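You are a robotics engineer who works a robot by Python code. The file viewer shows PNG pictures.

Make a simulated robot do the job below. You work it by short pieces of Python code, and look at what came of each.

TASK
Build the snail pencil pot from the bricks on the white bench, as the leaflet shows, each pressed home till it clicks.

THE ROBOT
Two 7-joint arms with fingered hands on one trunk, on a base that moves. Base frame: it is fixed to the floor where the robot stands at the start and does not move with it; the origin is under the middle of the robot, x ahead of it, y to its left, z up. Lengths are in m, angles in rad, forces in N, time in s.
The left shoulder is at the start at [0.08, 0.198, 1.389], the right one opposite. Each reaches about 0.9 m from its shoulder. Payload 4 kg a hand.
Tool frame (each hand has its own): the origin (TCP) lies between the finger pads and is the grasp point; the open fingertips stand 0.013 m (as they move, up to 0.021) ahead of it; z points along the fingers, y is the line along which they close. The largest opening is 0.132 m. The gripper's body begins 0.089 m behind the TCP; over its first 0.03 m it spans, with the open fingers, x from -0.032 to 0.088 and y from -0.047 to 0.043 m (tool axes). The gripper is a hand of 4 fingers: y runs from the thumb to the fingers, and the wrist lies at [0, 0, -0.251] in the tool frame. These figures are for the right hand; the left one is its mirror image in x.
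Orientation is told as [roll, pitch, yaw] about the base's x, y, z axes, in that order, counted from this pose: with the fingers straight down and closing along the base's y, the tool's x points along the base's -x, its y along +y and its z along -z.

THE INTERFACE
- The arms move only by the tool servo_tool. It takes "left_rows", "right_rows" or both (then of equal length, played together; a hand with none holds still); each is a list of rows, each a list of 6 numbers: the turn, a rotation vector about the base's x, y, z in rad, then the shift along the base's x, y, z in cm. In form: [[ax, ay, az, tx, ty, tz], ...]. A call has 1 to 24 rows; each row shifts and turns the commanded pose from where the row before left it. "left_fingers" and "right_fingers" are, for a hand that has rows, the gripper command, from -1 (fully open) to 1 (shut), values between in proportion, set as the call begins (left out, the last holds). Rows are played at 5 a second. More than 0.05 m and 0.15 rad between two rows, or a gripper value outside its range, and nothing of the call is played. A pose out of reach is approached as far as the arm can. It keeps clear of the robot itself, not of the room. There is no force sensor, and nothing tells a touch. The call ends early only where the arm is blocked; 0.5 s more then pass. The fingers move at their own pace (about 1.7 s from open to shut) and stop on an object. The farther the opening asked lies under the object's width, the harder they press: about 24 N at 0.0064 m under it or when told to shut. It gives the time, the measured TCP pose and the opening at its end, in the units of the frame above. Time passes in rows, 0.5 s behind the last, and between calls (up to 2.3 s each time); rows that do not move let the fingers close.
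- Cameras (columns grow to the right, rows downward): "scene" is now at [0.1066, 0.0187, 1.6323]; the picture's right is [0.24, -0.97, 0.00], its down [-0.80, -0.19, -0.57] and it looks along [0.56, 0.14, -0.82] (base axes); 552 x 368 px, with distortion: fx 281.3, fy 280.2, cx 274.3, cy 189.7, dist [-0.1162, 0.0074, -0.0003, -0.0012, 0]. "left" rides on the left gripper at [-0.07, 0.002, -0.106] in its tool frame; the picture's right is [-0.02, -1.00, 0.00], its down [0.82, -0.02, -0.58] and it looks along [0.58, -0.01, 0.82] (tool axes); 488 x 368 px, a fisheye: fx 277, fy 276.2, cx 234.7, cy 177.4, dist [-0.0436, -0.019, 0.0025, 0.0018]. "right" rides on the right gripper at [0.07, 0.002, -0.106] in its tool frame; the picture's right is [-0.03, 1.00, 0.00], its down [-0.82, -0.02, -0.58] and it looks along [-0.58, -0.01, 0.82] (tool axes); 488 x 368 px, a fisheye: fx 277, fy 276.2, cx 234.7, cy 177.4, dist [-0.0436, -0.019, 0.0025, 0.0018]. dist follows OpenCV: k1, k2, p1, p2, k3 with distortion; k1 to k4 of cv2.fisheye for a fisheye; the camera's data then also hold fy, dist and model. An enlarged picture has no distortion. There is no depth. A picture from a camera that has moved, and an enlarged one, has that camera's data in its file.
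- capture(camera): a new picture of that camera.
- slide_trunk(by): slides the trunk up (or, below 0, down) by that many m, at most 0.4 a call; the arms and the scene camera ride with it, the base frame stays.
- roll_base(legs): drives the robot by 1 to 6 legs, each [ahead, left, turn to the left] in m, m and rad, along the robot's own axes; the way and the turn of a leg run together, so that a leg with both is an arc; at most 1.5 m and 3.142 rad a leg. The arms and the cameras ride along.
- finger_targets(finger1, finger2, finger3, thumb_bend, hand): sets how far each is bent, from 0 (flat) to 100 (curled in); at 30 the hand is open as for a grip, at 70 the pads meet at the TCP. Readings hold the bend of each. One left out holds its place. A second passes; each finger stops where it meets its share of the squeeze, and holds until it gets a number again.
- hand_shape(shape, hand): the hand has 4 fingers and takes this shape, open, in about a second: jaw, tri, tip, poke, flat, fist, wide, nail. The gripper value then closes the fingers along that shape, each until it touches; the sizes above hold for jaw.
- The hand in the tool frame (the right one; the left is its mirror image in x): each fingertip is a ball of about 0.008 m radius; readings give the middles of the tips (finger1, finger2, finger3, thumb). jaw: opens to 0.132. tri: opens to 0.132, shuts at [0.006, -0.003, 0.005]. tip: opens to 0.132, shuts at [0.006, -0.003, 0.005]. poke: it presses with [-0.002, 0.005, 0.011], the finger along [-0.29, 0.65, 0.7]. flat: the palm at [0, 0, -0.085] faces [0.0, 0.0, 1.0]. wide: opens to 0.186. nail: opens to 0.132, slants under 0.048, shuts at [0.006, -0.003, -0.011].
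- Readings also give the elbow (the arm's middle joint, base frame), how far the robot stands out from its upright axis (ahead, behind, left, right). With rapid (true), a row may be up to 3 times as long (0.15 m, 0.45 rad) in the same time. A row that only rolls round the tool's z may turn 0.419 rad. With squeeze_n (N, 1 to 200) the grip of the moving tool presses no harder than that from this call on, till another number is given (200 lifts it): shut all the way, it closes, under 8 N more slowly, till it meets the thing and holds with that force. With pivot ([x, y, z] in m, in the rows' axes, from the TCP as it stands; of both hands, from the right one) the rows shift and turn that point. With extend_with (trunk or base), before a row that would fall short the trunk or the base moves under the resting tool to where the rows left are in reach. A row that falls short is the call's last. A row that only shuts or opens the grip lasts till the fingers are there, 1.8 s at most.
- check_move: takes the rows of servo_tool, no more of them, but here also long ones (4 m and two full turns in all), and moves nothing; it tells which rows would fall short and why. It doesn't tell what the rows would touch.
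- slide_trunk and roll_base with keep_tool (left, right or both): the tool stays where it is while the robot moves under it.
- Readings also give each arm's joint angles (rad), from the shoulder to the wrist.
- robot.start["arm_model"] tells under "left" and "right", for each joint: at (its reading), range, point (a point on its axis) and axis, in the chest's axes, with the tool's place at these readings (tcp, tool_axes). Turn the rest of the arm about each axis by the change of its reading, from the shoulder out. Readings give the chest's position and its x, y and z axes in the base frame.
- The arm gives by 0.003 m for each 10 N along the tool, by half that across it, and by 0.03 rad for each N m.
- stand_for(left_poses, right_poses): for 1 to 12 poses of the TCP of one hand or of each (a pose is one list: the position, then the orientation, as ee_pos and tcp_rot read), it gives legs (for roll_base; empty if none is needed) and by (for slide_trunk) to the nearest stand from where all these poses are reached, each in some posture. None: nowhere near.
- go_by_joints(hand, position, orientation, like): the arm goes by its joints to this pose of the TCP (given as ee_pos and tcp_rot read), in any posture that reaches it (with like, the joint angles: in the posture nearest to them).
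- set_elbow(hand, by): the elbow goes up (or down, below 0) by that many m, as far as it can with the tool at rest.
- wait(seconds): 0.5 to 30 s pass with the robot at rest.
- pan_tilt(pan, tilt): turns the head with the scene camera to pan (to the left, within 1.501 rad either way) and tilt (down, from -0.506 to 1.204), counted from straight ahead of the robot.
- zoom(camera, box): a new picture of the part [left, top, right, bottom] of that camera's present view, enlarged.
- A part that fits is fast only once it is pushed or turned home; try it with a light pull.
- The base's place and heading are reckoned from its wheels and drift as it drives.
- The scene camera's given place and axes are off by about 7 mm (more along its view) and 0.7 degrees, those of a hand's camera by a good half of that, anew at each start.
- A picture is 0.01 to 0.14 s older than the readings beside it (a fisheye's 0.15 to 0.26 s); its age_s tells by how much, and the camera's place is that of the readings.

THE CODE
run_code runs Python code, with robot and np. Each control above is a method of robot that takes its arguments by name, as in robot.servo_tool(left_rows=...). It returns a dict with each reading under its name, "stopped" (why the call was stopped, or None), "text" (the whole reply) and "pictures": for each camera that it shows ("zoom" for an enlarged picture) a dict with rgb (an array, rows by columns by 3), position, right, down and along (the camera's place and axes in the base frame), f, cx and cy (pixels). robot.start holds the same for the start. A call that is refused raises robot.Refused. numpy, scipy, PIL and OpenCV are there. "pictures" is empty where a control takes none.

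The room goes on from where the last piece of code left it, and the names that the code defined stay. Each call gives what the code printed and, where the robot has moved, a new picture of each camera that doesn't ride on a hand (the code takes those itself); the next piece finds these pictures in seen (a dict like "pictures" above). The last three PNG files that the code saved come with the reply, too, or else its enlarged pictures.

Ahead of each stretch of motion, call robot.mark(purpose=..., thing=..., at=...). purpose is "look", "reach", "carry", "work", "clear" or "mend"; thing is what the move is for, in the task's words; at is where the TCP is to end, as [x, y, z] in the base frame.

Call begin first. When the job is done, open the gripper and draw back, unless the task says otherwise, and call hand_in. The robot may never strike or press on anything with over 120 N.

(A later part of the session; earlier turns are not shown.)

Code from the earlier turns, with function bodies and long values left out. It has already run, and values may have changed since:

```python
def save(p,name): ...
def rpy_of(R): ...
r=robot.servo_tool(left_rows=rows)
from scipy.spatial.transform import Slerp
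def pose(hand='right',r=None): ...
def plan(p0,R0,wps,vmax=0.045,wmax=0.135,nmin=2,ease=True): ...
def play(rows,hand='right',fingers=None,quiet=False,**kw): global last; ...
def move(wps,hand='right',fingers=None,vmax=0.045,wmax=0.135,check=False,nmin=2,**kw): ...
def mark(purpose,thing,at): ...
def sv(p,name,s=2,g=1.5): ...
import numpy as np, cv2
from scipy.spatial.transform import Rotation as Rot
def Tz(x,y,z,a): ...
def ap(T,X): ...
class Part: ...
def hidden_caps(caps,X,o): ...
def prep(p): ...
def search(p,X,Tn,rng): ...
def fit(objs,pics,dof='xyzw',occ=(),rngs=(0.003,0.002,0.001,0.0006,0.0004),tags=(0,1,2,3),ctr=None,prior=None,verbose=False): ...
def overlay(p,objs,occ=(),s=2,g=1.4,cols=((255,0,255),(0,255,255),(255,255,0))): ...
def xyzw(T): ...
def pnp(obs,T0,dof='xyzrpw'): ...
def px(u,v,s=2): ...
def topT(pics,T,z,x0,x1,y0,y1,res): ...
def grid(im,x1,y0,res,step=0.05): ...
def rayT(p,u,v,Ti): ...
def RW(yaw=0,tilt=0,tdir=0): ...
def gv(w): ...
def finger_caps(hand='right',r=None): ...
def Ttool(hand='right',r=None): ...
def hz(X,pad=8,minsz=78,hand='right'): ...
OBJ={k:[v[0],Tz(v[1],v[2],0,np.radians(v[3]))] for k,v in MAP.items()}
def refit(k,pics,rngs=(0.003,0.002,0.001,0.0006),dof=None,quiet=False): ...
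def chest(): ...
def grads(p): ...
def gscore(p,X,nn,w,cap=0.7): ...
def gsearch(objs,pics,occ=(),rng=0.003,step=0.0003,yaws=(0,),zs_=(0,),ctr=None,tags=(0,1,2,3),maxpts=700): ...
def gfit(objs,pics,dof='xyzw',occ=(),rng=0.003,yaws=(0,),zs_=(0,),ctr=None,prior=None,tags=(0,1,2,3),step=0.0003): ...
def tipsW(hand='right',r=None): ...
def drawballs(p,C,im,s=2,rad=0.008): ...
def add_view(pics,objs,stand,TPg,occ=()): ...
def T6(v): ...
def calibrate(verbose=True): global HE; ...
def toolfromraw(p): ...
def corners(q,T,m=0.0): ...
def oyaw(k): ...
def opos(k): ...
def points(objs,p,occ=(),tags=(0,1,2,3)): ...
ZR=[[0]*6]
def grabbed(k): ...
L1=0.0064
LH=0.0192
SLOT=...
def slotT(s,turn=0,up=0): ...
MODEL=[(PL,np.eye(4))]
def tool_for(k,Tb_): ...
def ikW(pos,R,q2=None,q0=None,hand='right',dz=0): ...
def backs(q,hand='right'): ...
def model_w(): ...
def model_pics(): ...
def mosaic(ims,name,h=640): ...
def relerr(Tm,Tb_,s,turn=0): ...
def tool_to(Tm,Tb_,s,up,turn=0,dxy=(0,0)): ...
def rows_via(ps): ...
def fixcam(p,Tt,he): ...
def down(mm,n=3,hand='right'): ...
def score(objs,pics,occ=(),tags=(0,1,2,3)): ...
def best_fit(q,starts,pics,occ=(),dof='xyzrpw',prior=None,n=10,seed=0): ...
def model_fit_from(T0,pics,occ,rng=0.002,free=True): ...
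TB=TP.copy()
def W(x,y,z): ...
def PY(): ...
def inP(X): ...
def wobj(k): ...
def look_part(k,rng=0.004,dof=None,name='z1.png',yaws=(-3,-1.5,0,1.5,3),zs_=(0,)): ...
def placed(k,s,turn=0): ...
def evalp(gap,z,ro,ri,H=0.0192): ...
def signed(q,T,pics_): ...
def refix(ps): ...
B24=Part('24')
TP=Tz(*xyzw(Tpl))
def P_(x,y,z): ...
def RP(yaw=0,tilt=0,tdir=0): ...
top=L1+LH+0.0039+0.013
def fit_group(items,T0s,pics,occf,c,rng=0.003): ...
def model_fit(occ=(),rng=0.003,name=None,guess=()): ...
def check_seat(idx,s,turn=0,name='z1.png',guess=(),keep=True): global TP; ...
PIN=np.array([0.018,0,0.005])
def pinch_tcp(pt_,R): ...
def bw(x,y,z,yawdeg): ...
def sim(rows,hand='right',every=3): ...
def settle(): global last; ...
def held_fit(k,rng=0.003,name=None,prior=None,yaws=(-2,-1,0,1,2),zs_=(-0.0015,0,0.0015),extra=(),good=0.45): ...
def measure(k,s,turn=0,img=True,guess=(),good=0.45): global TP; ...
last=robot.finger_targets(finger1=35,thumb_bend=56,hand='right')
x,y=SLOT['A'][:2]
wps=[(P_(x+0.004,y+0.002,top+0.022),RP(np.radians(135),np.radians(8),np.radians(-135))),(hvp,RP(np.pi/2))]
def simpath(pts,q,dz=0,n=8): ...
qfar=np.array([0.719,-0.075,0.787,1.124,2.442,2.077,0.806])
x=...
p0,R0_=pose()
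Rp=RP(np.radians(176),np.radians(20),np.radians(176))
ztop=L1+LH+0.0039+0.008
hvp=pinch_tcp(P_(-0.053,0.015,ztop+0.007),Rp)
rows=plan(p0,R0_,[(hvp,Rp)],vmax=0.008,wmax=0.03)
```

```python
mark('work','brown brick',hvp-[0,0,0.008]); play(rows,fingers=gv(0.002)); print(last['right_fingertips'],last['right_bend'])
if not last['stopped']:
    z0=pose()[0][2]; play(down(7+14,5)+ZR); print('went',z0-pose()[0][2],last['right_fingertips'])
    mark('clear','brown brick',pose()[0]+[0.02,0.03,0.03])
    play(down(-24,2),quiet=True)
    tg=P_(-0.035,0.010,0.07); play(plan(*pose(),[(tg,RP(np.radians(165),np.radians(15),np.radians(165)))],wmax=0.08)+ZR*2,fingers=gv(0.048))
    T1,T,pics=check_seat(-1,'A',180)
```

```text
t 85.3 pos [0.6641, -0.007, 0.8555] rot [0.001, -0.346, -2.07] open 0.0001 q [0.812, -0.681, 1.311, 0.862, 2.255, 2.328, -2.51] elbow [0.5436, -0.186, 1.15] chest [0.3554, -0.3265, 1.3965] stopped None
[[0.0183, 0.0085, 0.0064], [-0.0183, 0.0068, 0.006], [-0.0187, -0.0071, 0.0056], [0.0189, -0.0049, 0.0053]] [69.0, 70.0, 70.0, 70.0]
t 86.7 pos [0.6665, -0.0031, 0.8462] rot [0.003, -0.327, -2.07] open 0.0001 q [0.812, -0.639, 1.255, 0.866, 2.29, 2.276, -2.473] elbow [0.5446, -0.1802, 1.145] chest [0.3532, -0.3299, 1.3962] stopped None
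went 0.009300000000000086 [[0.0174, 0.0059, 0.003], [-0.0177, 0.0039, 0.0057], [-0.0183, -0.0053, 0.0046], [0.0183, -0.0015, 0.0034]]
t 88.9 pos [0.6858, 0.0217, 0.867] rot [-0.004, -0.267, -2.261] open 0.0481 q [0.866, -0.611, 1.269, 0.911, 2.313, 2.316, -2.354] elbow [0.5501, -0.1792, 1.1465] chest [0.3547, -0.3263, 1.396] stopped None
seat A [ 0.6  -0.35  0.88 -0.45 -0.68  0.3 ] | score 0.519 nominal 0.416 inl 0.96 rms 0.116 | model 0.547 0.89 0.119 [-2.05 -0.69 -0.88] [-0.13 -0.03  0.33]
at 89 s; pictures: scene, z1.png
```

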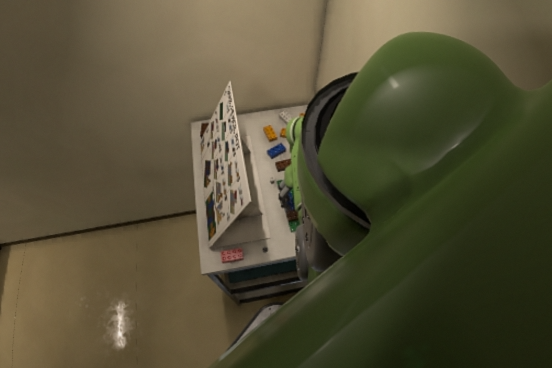

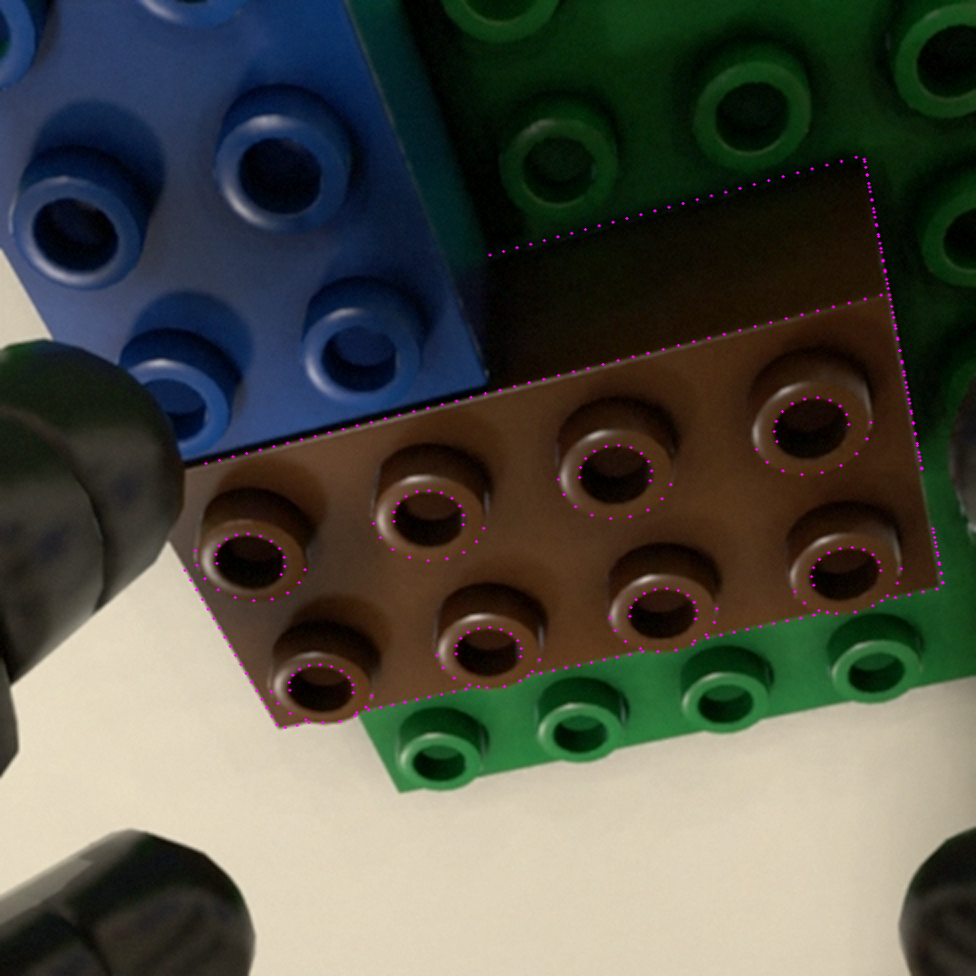

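```python
def seat_only(q,T1,s,turn,pics_,occ):
    best=(-1,None)
    for up in (0,0.0006,0.0013,0.0022,0.0032):
        for rp in ([(0,0)] if q.round else [(0,0),(.02,0),(-.02,0),(0,.02),(0,-.02)]):
            T=T1@slotT(s,turn,up)@T6(np.array([0,0,0,*rp,0])); d,i=fit([(q,T)],pics_,'z' if q.round else 'zrp',occ,rngs=(0.0005,0.0003)); sc_=score([(q,d@T)],pics_,occ)
            if sc_>best[0]: best=(sc_,d@T)
    sc_,T=best; c=np.array([[x*(0.007 if q.round else q.a),y*(0.007 if q.round else q.b),0] for x in(-1,1) for y in(-1,1)])
    g=ap(np.linalg.inv(T1)@T,c); print('  on studs: score %.3f'%sc_,'corner gaps mm',[(int(round(a_[0]*1000)),int(round(a_[1]*1000)),round((a_[2]-slotT(s)[2,3])*1000,2)) for a_ in g]); return T
def check_seat(idx,s,turn=0,name='z1.png',guess=(),keep=True):
    global TP
    q,Tn=MODEL[idx]; others=[m for j,m in enumerate(MODEL) if j!=idx%len(MODEL)]
    pics=model_pics(); c=pose()[0]*[1,1,0]+[0,0,TP[2,3]]
    p=hz(corners(q,TP@Tn),pad=22)
    sm,T1,i2=fit_group(others,[*guess,TP],pics+[p],lambda T:[(q,T@Tn)],c)
    occ=[(a_,T1@b_) for a_,b_ in others]
    sc_,T,i=best_fit(q,[T1@slotT(s,turn),T1@slotT(s,turn,0.001),T1@slotT(s,turn,0.0025)],[p],occ=occ,dof='xyzrp' if q.round else 'xyzrpw',n=4)
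    print('seat',s,relerr(T1,T,s,turn),'| score %.3f'%sc_,'nominal %.3f'%score([(q,T1@slotT(s,turn))],[p],occ),'| model %.3f'%sm,i2['inl'],i2['rms'],(ap(np.linalg.inv(TP),T1[None,:3,3])[0]*1000).round(2),np.degrees(Rot.from_matrix(TP[:3,:3].T@T1[:3,:3]).as_rotvec()).round(2))
    seat_only(q,T1,s,turn,[p],occ)
    if name: save(overlay(p,[(q,T1@slotT(s,turn))]+occ,g=1.8,cols=[(255,0,255)]+[(0,255,255)]*30),name)
    if keep and sm>0.42: z=TP[2,3]; TP=Tz(*xyzw(T1)); TP[2,3]=z
    return T1,T,pics
T1,T,pics=check_seat(-1,'A',180)
```

```text
seat A [ 0.51 -0.41  0.89 -0.43 -0.35  0.32] | score 0.536 nominal 0.471 | model 0.549 0.91 0.12 [ 0.01 -0.02 -0.37] [-0.16 -0.04  0.  ]
  on studs: score 0.522 corner gaps mm [(-64, 48, np.float64(0.26)), (-32, 48, np.float64(0.38)), (-64, -16, np.float64(0.16)), (-32, -16, np.float64(0.28))]
at 89 s; pictures: z1.png
```

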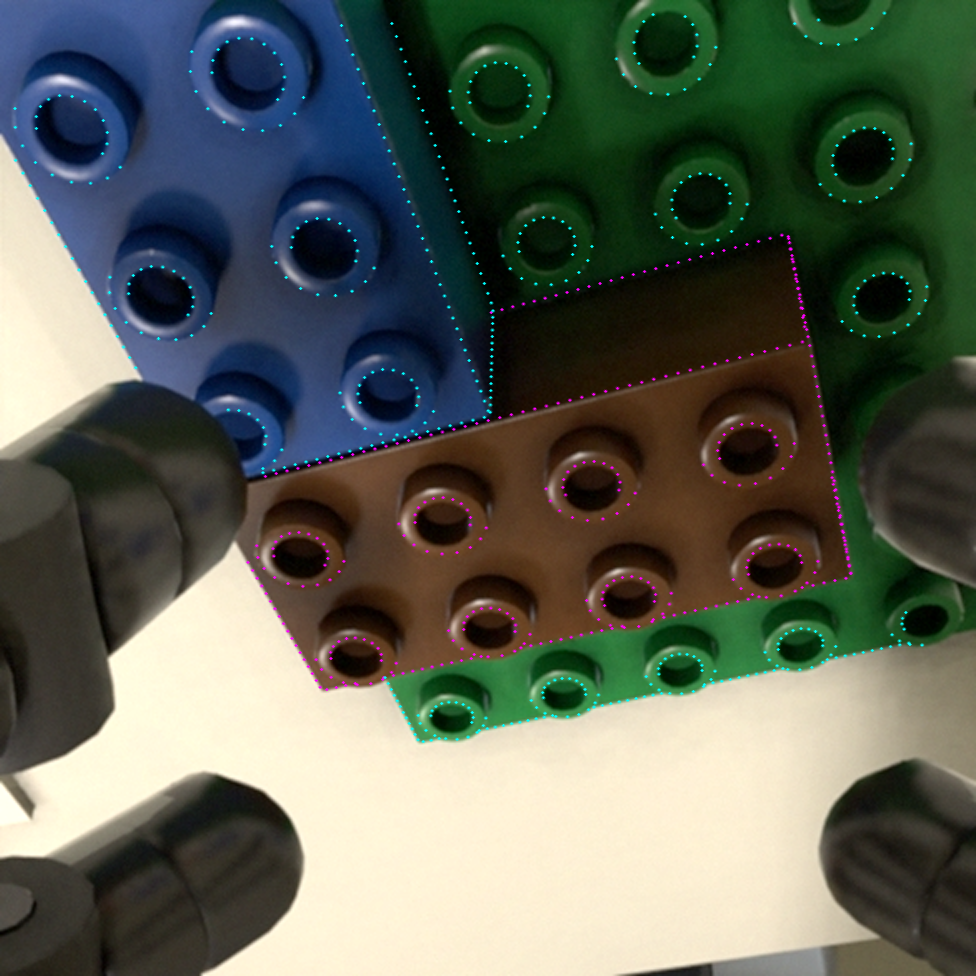

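```python
def colmin(rows,hand='right'):
    p_,R_=pose(hand); q=np.array(last[hand+'_joint angles']); m=[];ee=0
    for r in rows:
        p_=p_+np.array(r[3:])/100; R_=Rot.from_rotvec(r[:3]).as_matrix()@R_; q,e1,e2=ikW(p_,R_,q0=q,hand=hand); ee=max(ee,e1,e2/4)
        m.append(backs(q,hand)[2] if q[0]>0.05 else 0)
    return min(m),ee,q
def go(wps,purpose,thing,fingers=None,zr=2,hand='right',lim=-0.086,**kw):
    """checked move; returns True when it was played to its end"""
    p0,R0_=pose(hand); rows=plan(p0,R0_,wps,**kw); m,ee,q=colmin(rows,hand)
    t=robot.check_move(**{hand+'_rows':rows[:24]})['text'].split('\n')[0]
    print('rows',len(rows),'col %.3f'%m,'ikerr %.4f'%ee,t[:300])
    if m<lim or 'every row' not in t: print('NOT PLAYED',q.round(2)); return False
    mark(purpose,thing,wps[-1][0]); play(rows+ZR*zr,hand,fingers); return not last['stopped']
ZG=0.0215
def grip_jaw(k,yaw,thing,tilt=0,zg=ZG,dx=0):
    o=opos(k); R=RW(yaw,tilt,yaw); g=W(o[0]+dx*np.cos(yaw),o[1]+dx*np.sin(yaw),zg-0.005)-R@np.array([0,0,0.005])
    p0=pose()[0]
    if not go([(g+[0,0,min(0.012,(p0[2]-g[2])/2)],R),(g,R)],'reach',thing,zr=0,vmax=0.016): return False
    play(ZR,fingers=1,quiet=True); print('opening',last['right_opening'],last['right_fingertips']); grabbed(k); held_fit(k,name='z2.png'); return True
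o=opos('brown1'); yw=oyaw('brown1')
if go([(W(0.10,0.0,0.075),RW(np.radians(128),np.radians(6),np.radians(150))),(W(o[0],o[1],0.054),RW(yw))],'reach','brown brick',fingers=gv(0.044)):
    p=look_part('brown1')
```

```text
rows 11 col -0.070 ikerr 0.0000 every row is in reach
t 91.8 pos [0.7686, 0.1822, 0.8548] rot [-0.004, 0.004, 2.762] open 0.0449 q [0.791, 0.035, 0.703, 0.876, 2.494, 1.969, -0.819] elbow [0.6091, -0.0826, 1.1309] chest [0.3551, -0.3253, 1.397] stopped None
brown1 s 0.466 inl 0.88 moved [-0.21  1.29  0.    0.    0.   -0.2 ] [ 0.1874 -0.0035  0.     94.7119]
  free [ 0.31 -0.16  1.29 -0.01 -0.05  0.23]
at 92 s; pictures: scene, z1.png
```

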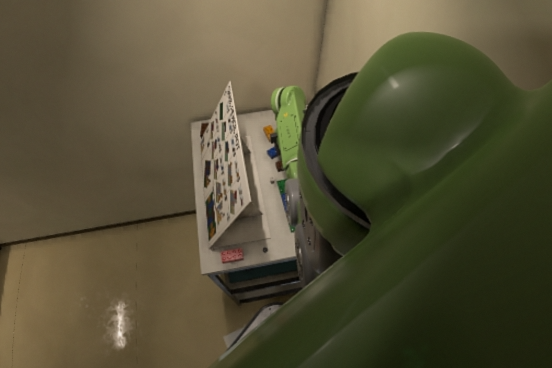

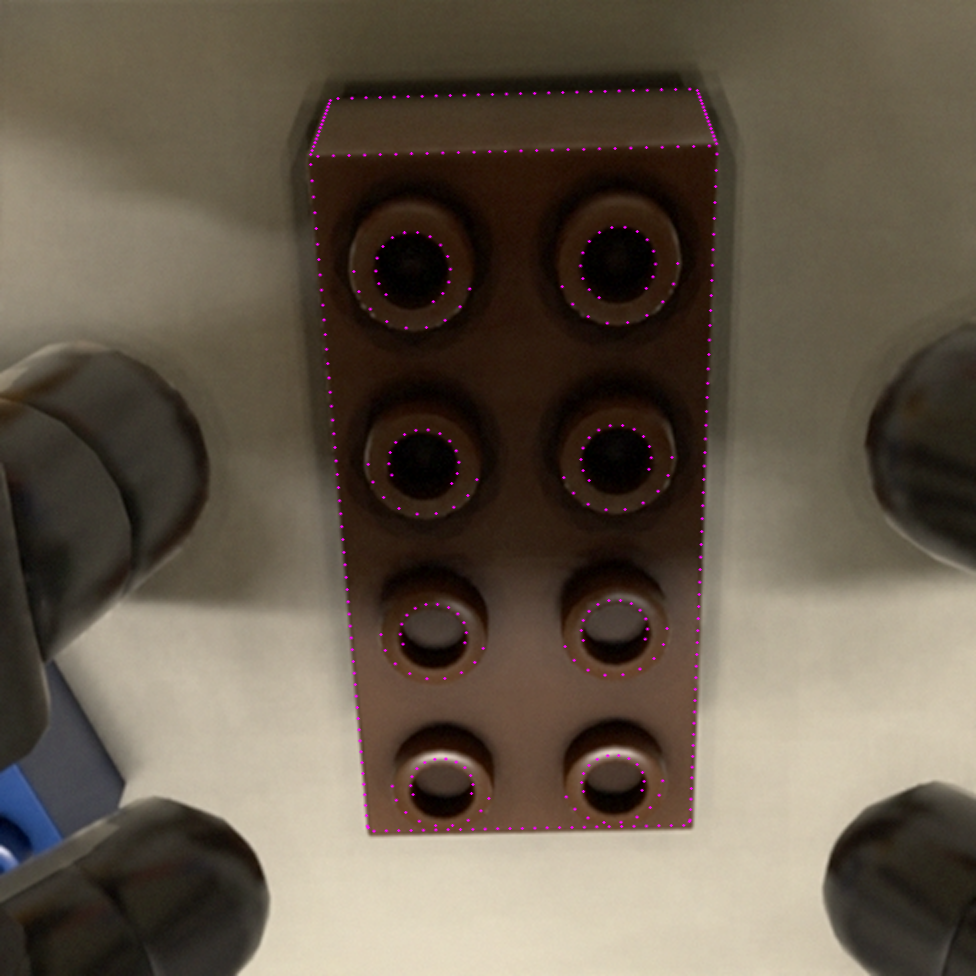

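```python
def look_hover(k,rng=0.004,**kw): return look_part(k,rng=rng,dof='xyz' if OBJ[k][0].round else 'xyzw',zs_=(-.002,-.001,0,.001,.002),yaws=(-2,-1,0,1,2),**kw)
def grip_jaw(k,yaw,thing,tilt=0,zg=ZG,dx=0):
    o=opos(k); R=RW(yaw,tilt,yaw); g=W(o[0]+dx*np.cos(yaw),o[1]+dx*np.sin(yaw),o[2]+zg-0.005)-R@np.array([0,0,0.005])
    p0=pose()[0]
    if not go([(g+[0,0,min(0.014,(p0[2]-g[2])/2)],R),(g,R)],'reach',thing,zr=0,vmax=0.016): return False
    play(ZR,fingers=1,quiet=True); print('opening',last['right_opening'],last['right_fingertips']); grabbed(k); held_fit(k,name='z2.png'); return True
def turn_for(k,s,toolyaw):
    """the half turn of the slot that gives the tool about this yaw (deg, bench frame)"""
    opts=(0,180) if OBJ[k][0].kind=='24' else ((0,) if OBJ[k][0].kind=='slope' else (0,90,180,270))
    return min(opts,key=lambda t:abs((np.degrees(rpy_of(tool_for(k,TP@slotT(s,t))[1])[2]-PY())-toolyaw+180)%360-180))
def hoverT(s,turn,up=0.009,dxy=(0,0)): return TP@Tz(dxy[0],dxy[1],0,0)@slotT(s,turn,up)
p=look_hover('brown1',name=None); k='brown1'
if grip_jaw(k,oyaw(k),'brown brick'):
    turn=turn_for(k,'D',90); p0,R0_=pose(); hp,hR=tool_for(k,hoverT('D',turn,dxy=(0,-0.003)))
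    if go([(p0+[0,0,0.022],R0_),((p0+hp)/2*[1,1,0]+[0,0,hp[2]+0.02],hR),(hp+[0,0,0.014],hR),(hp,hR)],'carry','brown brick',vmax=0.035):
        Tm,Tb_,pics=measure(k,'D',turn)
```

```text
brown1 s 0.55 inl 0.98 moved [ 0.29 -0.18  1.4   0.    0.    0.24] [ 0.1873 -0.0038  0.0014 94.9565]
  free [ 0.02  0.02  0.01  0.06 -0.04 -0.  ]
rows 3 col -0.004 ikerr 0.0000 every row is in reach
t 92.8 pos [0.7676, 0.1836, 0.8205] rot [0.007, -0.005, 2.774] open 0.0449 q [0.794, 0.101, 0.602, 0.82, 2.56, 1.852, -0.777] elbow [0.6096, -0.0757, 1.1258] chest [0.3554, -0.3249, 1.397] stopped None
opening 0.0282 [[0.0177, 0.0212, 0.0044], [-0.0182, 0.0216, 0.0047], [-0.0183, -0.0201, 0.0043], [0.0172, -0.0204, 0.004]]
held brown1 s 0.561 inl 1.0 rms 0.084 | in tool mm [ 0.41  0.6  20.49] tilt 0.34
rows 8 col -0.058 ikerr 0.0000 every row is in reach
t 96.3 pos [0.731, 0.0542, 0.8352] rot [0.001, 0.006, 2.697] open 0.0283 q [0.897, -0.466, 0.846, 1.257, 2.475, 2.002, -0.88] elbow [0.5426, -0.1883, 1.1063] chest [0.3551, -0.3255, 1.397] stopped None
held brown1 s 0.628 inl 0.99 rms 0.078 | in tool mm [ 0.56  0.72 20.03] tilt 0.41
model s 0.478 n 846 inl 0.86 rms 0.139 moved [-0.89 -0.41 -0.45] [-0.07  0.18 -0.25]
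off slot (plate axes) mm,deg [ 0.44 -2.06 10.37 -0.25 -0.44  0.08]
at 96 s; pictures: scene, z1.png, z2.png
```

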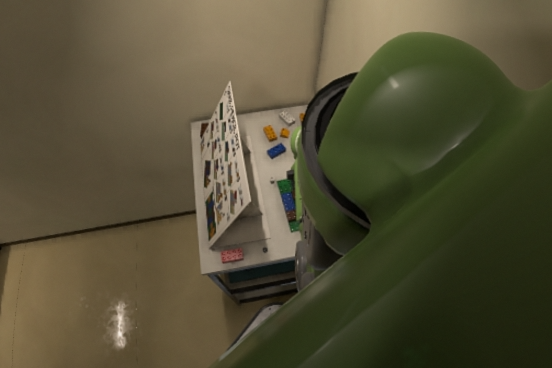

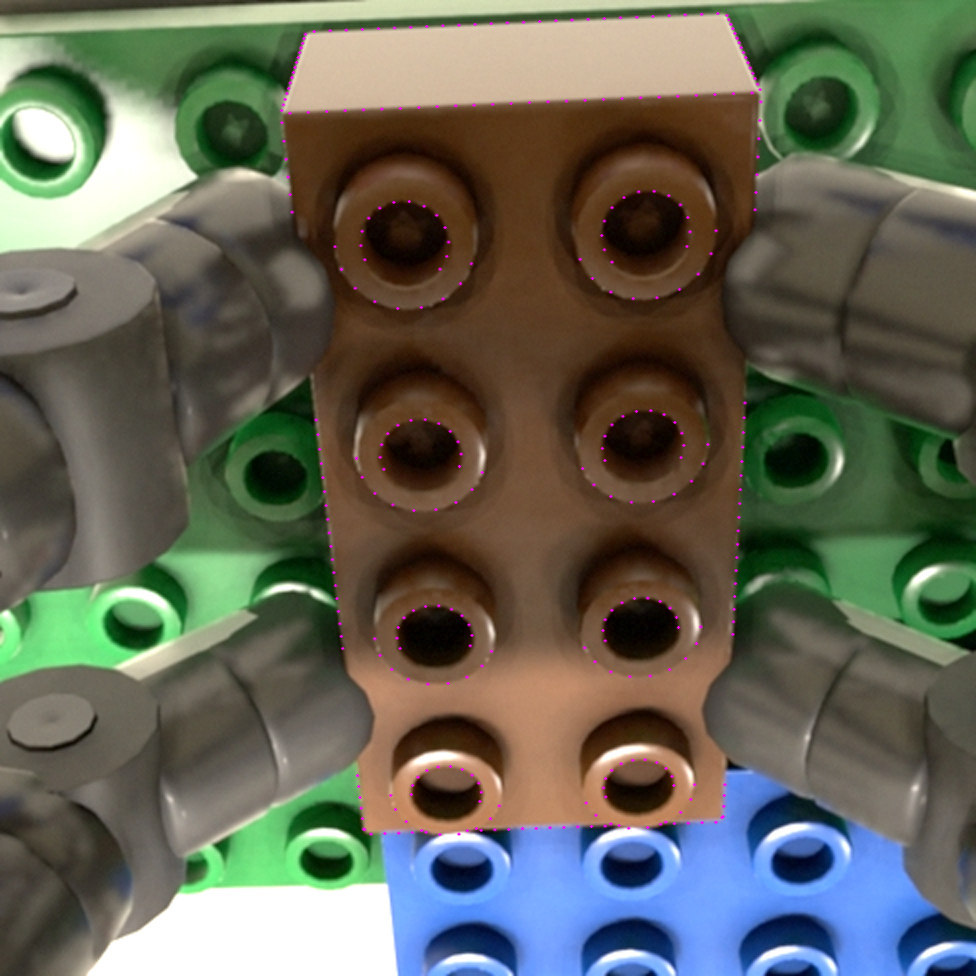

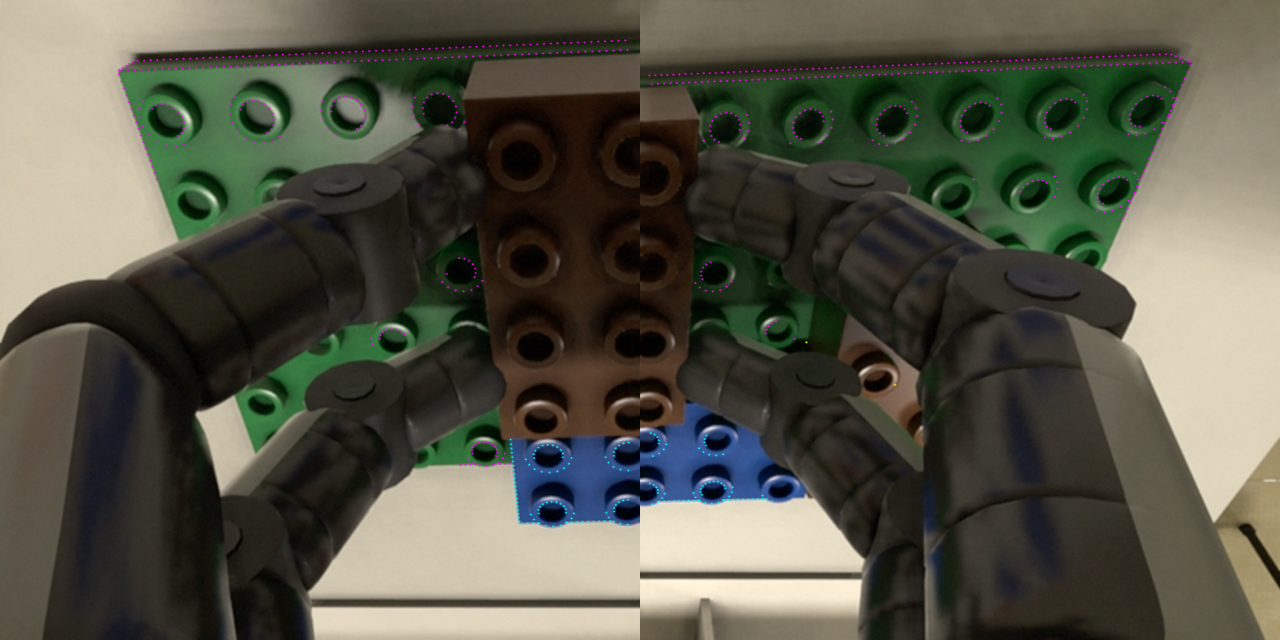

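```python
PRESS={}
def press_in(k,s,turn,thing,Tm,Tb_,over=0.0165):
    u0=relerr(Tm,Tb_,s,turn)[2]/1000
    us=[u0-0.0012,(u0+0.0045)/2-0.0006,0.0045,0.0027]+list(np.linspace(0.0027,-over,6)[1:])
    ps=[tool_to(Tm,Tb_,s,u,turn) for u in us]; z0=pose()[0][2]
    mark('work',thing,tool_to(Tm,Tb_,s,0,turn)[0]); play(rows_via(ps)+ZR*2)
    PRESS['defl']=(pose()[0][2]-ps[-1][0][2]); print('load about %.0f N'%(PRESS['defl']*1000/0.3),last['right_fingertips'])
    Tm,Tb_,pics=measure(k,s,turn); p=hz(corners(OBJ[k][0],Tb_),pad=10); seat_only(OBJ[k][0],Tm,s,turn,[p],[(q,Tm@T) for q,T in MODEL]); return Tm,Tb_
Tm,Tb_=press_in(k,'D',turn,'brown brick',Tm,Tb_)
```

```text
t 98.7 pos [0.7295, 0.0561, 0.824] rot [-0.001, -0.001, 2.688] open 0.03 q [0.897, -0.428, 0.803, 1.225, 2.506, 1.957, -0.846] elbow [0.5468, -0.1855, 1.0997] chest [0.3512, -0.3307, 1.3972] stopped None
load about 52 N [[0.0177, 0.0212, 0.0044], [-0.0177, 0.0222, 0.0042], [-0.0185, -0.02, 0.0045], [0.0177, -0.0193, 0.0045]]
held brown1 s 0.647 inl 1.0 rms 0.081 | in tool mm [ 0.47  1.36 18.07] tilt 0.42
model s 0.485 n 999 inl 0.82 rms 0.139 moved [1.03 0.56 0.05] [-0.06  0.39  0.01]
off slot (plate axes) mm,deg [-0.08 -0.2   0.69  0.37 -0.1  -0.2 ]
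  on studs: score 0.628 corner gaps mm [(32, -48, np.float64(0.22)), (0, -48, np.float64(0.03)), (32, 16, np.float64(0.91)), (0, 16, np.float64(0.72))]
at 99 s; pictures: scene, z1.png, z2.png
```

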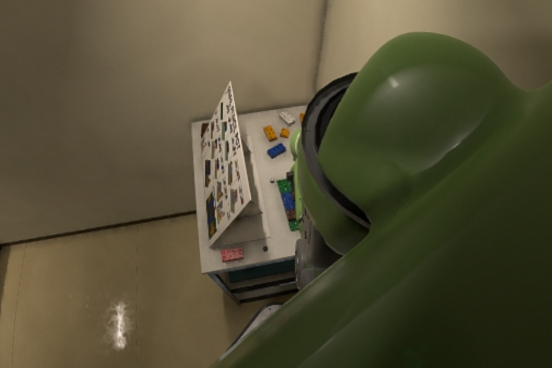

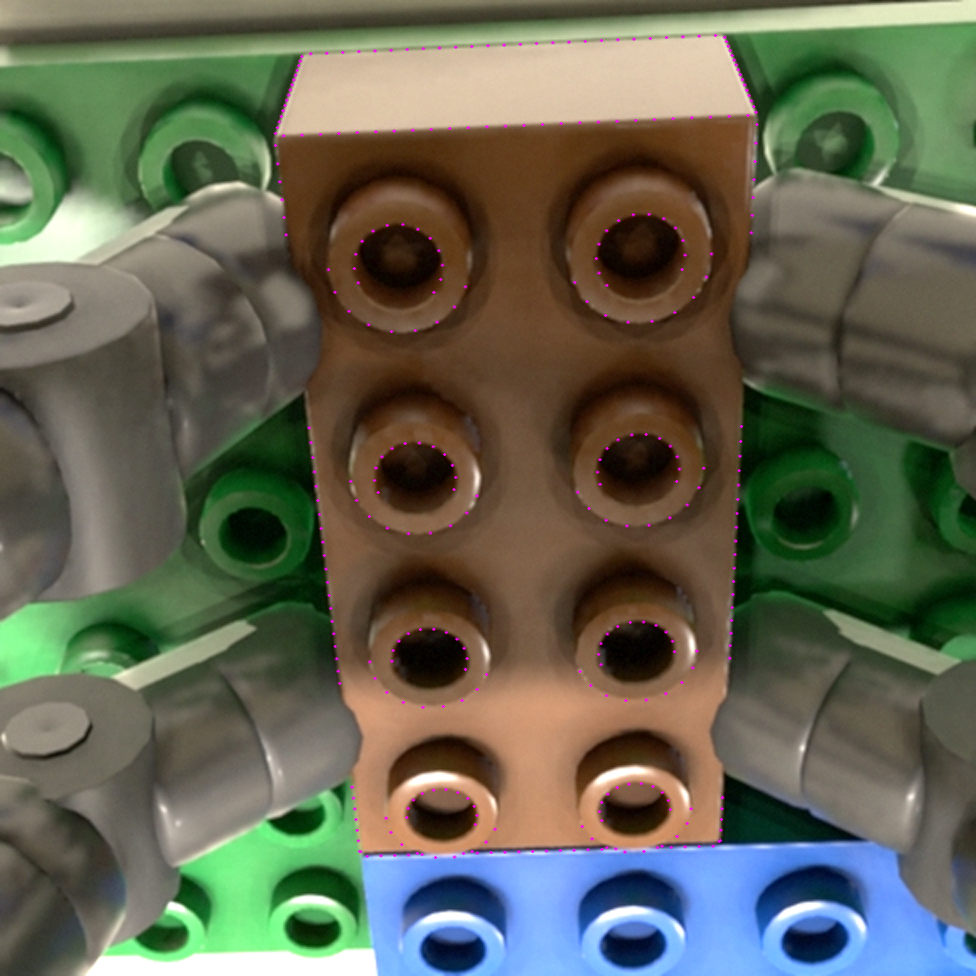

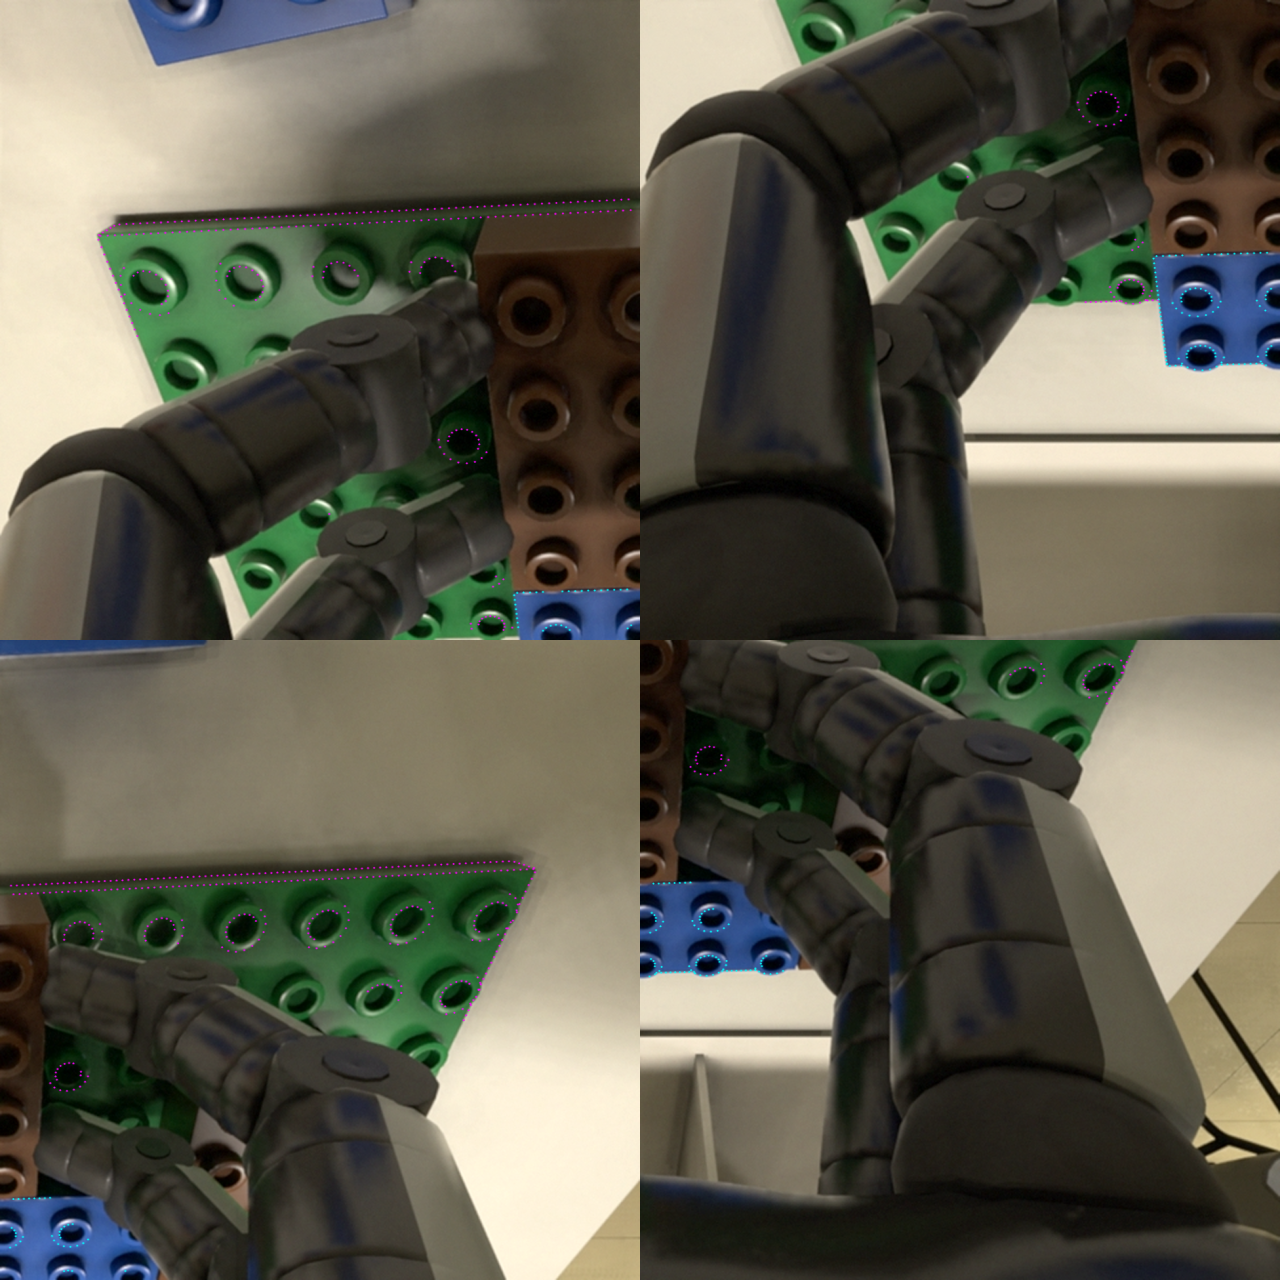

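```python
_points=points
def points(objs,p,occ=(),tags=(0,1,2,3)):
    X,Tn,tag=_points(objs,p,occ,tags); allp_=list(objs)+list(occ)
    if len(allp_)<2 or not len(X): return X,Tn,tag
    cnt=np.zeros(len(X),int)
    for q,T in allp_:
        if q.round or q.kind=='plate': continue
        L=ap(np.linalg.inv(T),X); cnt+=(np.abs(L[:,0])<q.a+0.0012)&(np.abs(L[:,1])<q.b+0.0012)&(L[:,2]>0.003)&(L[:,2]<q.h+0.0018)
    m=~((cnt>1)&(tag==0)); return X[m],Tn[m],tag[m]
Tm,Tb_,pics=measure(k,'D',turn); p=hz(corners(B24,Tb_),pad=10); T=seat_only(B24,Tm,'D',turn,[p],[(q,Tm@T) for q,T in MODEL])
pz=hz(ap(Tm,np.array([[0.016,0.016,0.0256]])),pad=1); pz.pop('caps'); save(overlay(pz,[(B24,Tm@slotT('D',turn))]+[(q,Tm@T) for q,T in MODEL],g=1.6),'z2.png')
```

```text
held brown1 s 0.650 inl 0.99 rms 0.066 | in tool mm [ 0.78  1.4  17.99] tilt 0.41
model s 0.484 n 932 inl 0.81 rms 0.148 moved [-0.02 -0.02  0.06] [-0.06  0.37 -0.01]
off slot (plate axes) mm,deg [-0.1  -0.49  0.76 -0.16 -0.02 -0.17]
  on studs: score 0.635 corner gaps mm [(32, -48, np.float64(0.19)), (0, -48, np.float64(0.09)), (32, 16, np.float64(0.82)), (0, 16, np.float64(0.72))]
at 99 s; pictures: z1.png, z2.png
```

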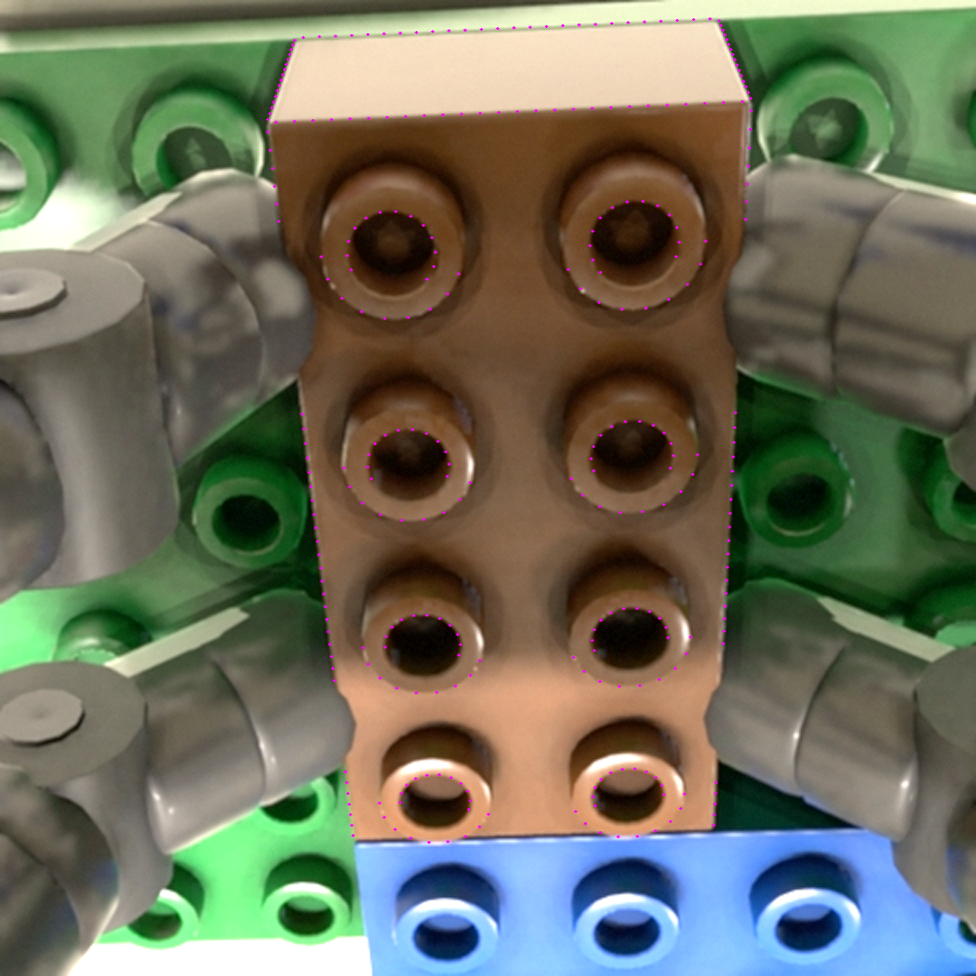

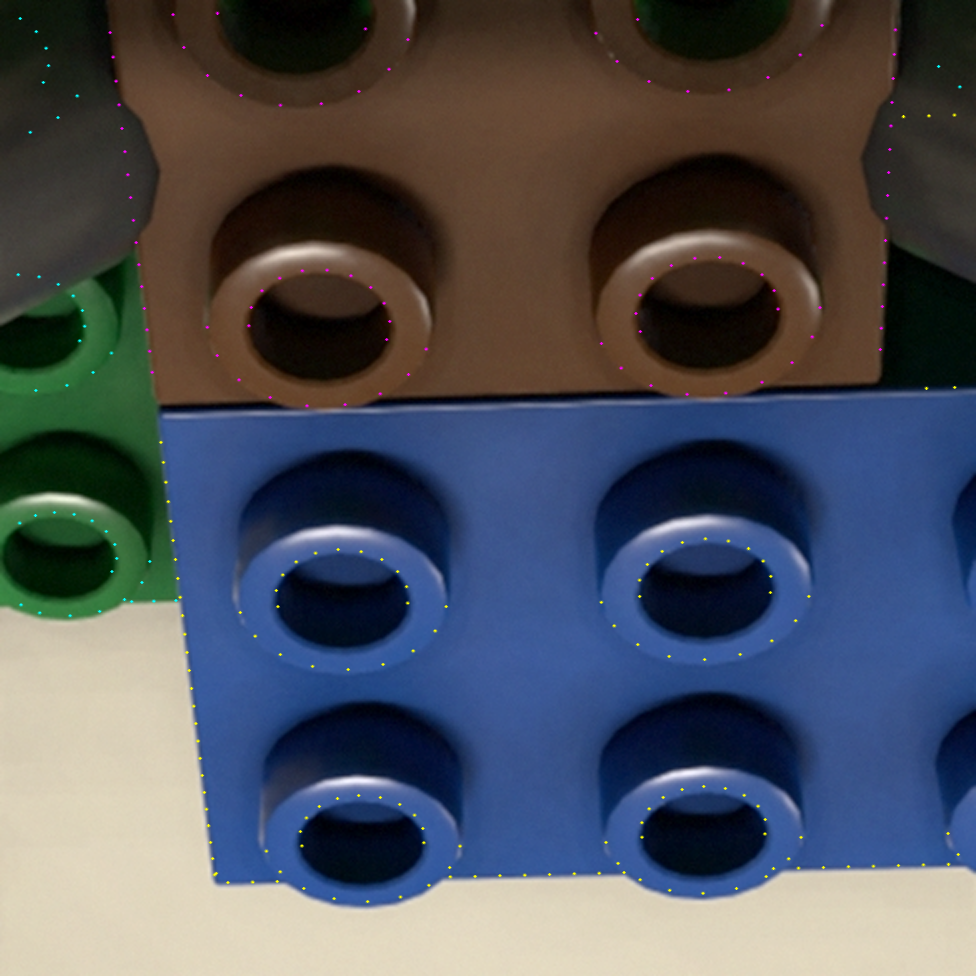

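```python
print(xyzw(np.linalg.inv(TB)@TP))
Tnew=TB@Tz(0.100,-0.012,0,0); Tnew[2,3]=TP[2,3]; M=Tnew@np.linalg.inv(TP); p0=pose()[0]; d=ap(M,p0[None])[0]-p0; da=Rot.from_matrix(M[:3,:3]).as_rotvec()[2]; print(d,da)
rows=down(-(PRESS['defl']*1000+2+3.0),3)+[[0,0,da*w,d[0]*100*w,d[1]*100*w,0] for w in (0.12,0.26,0.28,0.24,0.10)]+down(3.3,2)
mark('carry','green plate',p0+d); play([[float(x) for x in r] for r in rows])
mark('clear','brown brick',p0+d+[0,0,0.04]); play(ZR,fingers=gv(0.039)); print(last['right_fingertips'])
placed(k,'D',turn); TP=Tnew.copy()
T1,T,pics=check_seat(-1,'D',turn); print(xyzw(np.linalg.inv(TB)@TP))
```

```text
[ 0.0381 -0.0105 -0.0002  0.0312]
[0.0291 0.0542 0.    ] -0.031203464789131028
t 100.9 pos [0.7576, 0.1089, 0.8269] rot [0.002, 0.001, 2.663] open 0.0295 q [0.869, -0.211, 0.747, 1.066, 2.501, 1.958, -0.794] elbow [0.5783, -0.1416, 1.1066] chest [0.3557, -0.3271, 1.3962] stopped None
t 102.4 pos [0.7581, 0.1092, 0.8265] rot [0.002, 0.001, 2.663] open 0.0398 q [0.871, -0.208, 0.745, 1.063, 2.501, 1.957, -0.794] elbow [0.5799, -0.138, 1.1037] chest [0.3556, -0.3271, 1.3963] stopped None
[[0.0179, 0.0274, 0.0056], [-0.0175, 0.027, 0.0051], [-0.0177, -0.0274, 0.0059], [0.0186, -0.0267, 0.0052]]
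seat D [-0.02 -0.12  0.27 -0.1  -0.17 -0.06] | score 0.578 nominal 0.569 | model 0.487 0.86 0.134 [-1.07 -0.26  0.22] [0.18 0.18 0.03]
  on studs: score 0.580 corner gaps mm [(32, -48, np.float64(0.23)), (0, -48, np.float64(0.1)), (32, 16, np.float64(0.32)), (0, 16, np.float64(0.19))]
[ 0.0989 -0.0123 -0.0002  0.0005]
at 102 s; pictures: scene, z1.png
```

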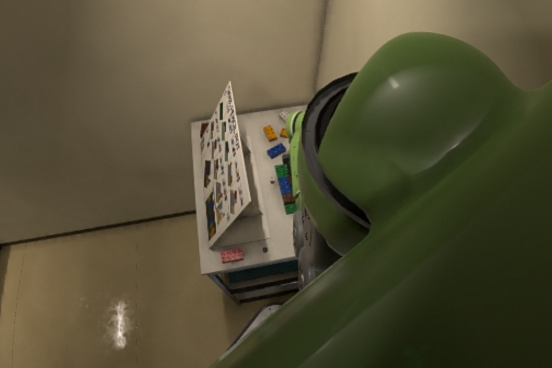

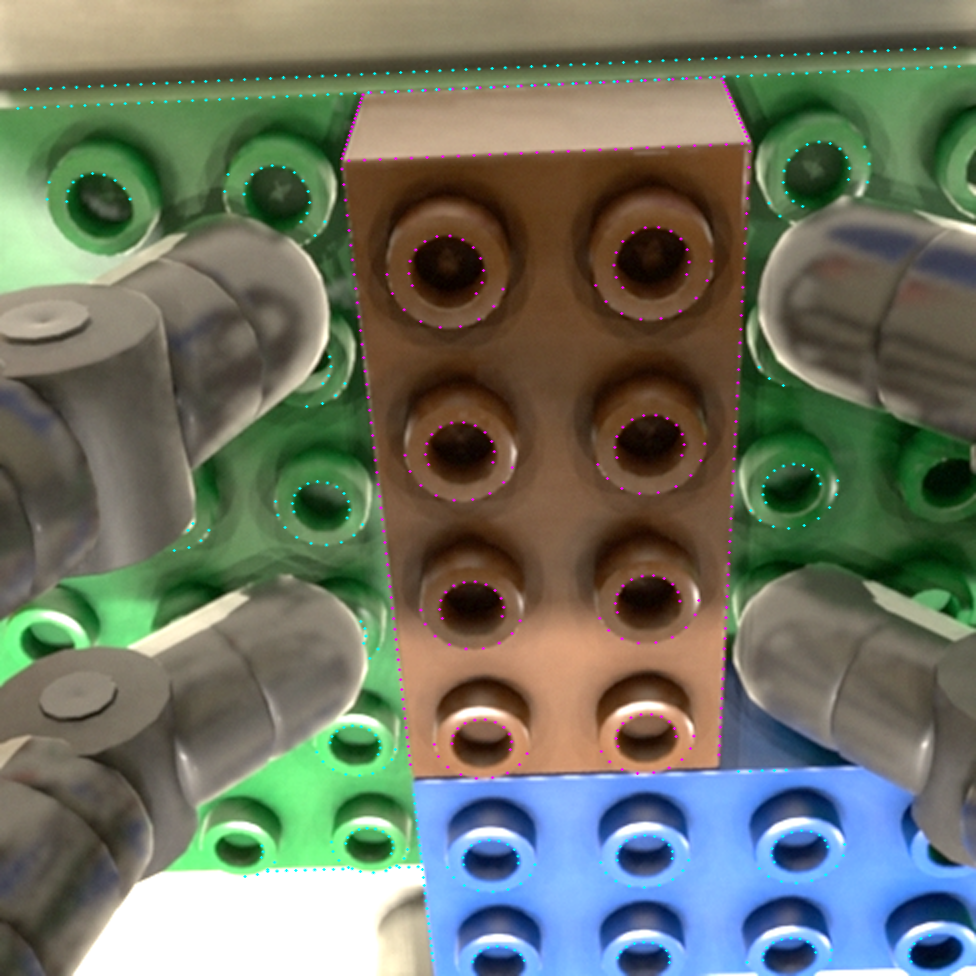

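```python
k='blue4'; o=opos(k); yw=oyaw(k); p0,R0_=pose()
hv=W(o[0]-0.005*np.cos(yw),o[1]-0.005*np.sin(yw),0.054)
if go([(p0+[0,0,0.026],R0_),((p0+hv)/2*[1,1,0]+[0,0,hv[2]+0.012],RW(yw)),(hv,RW(yw))],'reach','blue brick',zr=0):
    last=robot.finger_targets(finger1=0,finger2=57,finger3=57,thumb_bend=55,hand='right'); print(last['right_fingertips'],last['right_bend'])
    p=look_hover(k); sv(robot.capture(camera='right')['pictures']['right'],'r.png',2,1.5)
```

```text
rows 7 col -0.036 ikerr 0.0000 every row is in reach
t 104.4 pos [0.7875, 0.2503, 0.8531] rot [0.01, 0.001, 3.088] open 0.0403 q [0.754, 0.419, 0.471, 0.604, 2.571, 1.813, -1.031] elbow [0.6378, -0.0125, 1.1633] chest [0.3558, -0.3268, 1.3963] stopped None
[[0.0186, 0.0765, -0.0002], [-0.0175, 0.0313, 0.0041], [-0.0184, -0.0303, 0.0051], [0.0173, -0.0333, 0.0059]] [28.0, 56.0, 56.0, 55.0]
blue4 s 0.561 inl 0.99 moved [ 0.29  1.41 -0.07  0.    0.   -0.08] [  0.2549   0.0141  -0.0001 113.2702]
  free [ 0.08 -0.04  0.11 -0.11 -0.12  0.01]
at 106 s; pictures: scene, z1.png, r.png
```

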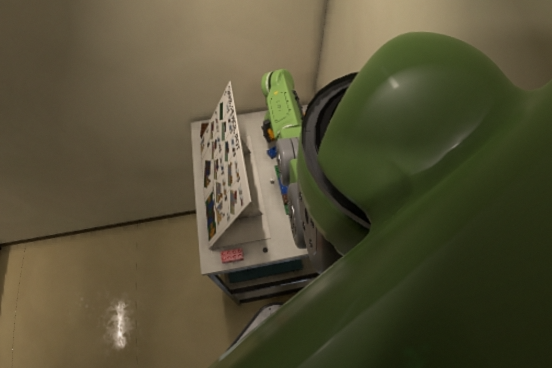

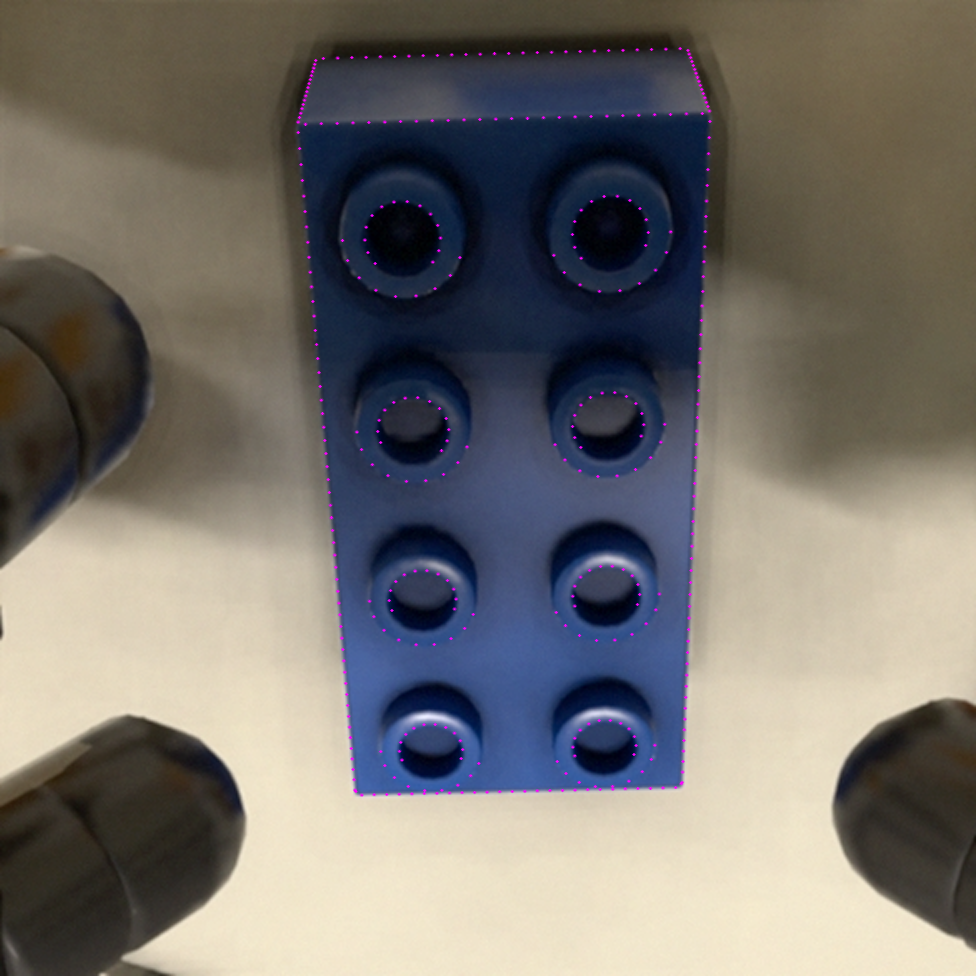

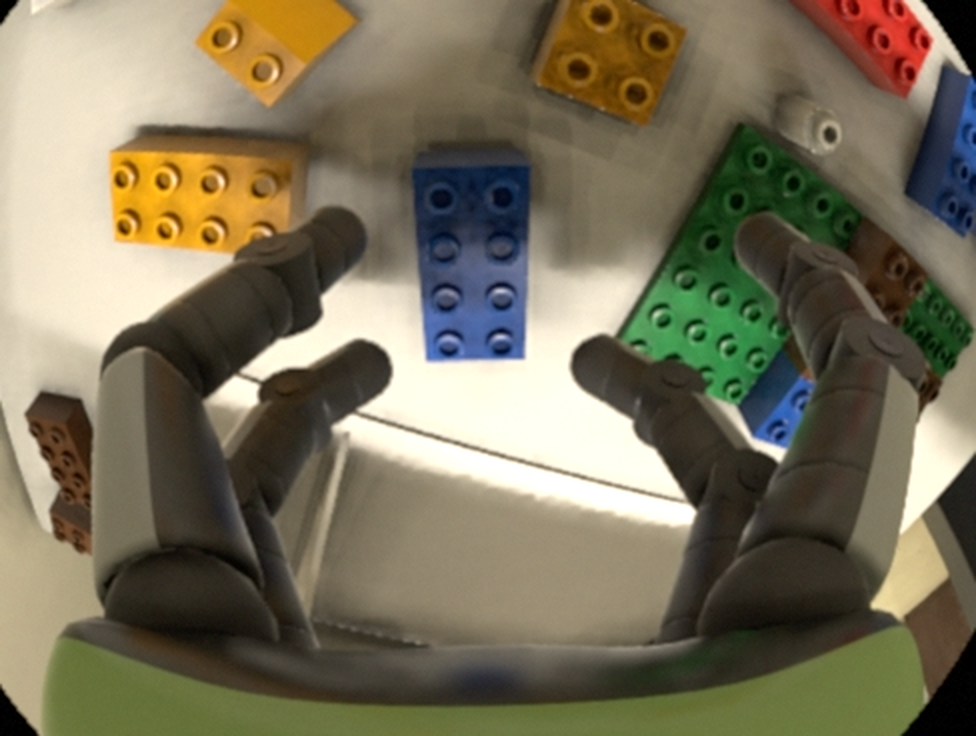

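```python
import inspect
r=robot.wait(0.5)
print(r['text'][:2500])
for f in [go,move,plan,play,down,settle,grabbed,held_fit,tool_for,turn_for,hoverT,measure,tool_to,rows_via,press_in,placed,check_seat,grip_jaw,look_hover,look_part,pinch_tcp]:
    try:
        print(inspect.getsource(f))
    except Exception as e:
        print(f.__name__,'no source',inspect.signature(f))
```

```text
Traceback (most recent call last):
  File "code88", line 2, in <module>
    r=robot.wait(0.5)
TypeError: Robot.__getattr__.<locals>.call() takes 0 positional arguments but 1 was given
at 106 s; pictures: none, as the robot has not moved
```

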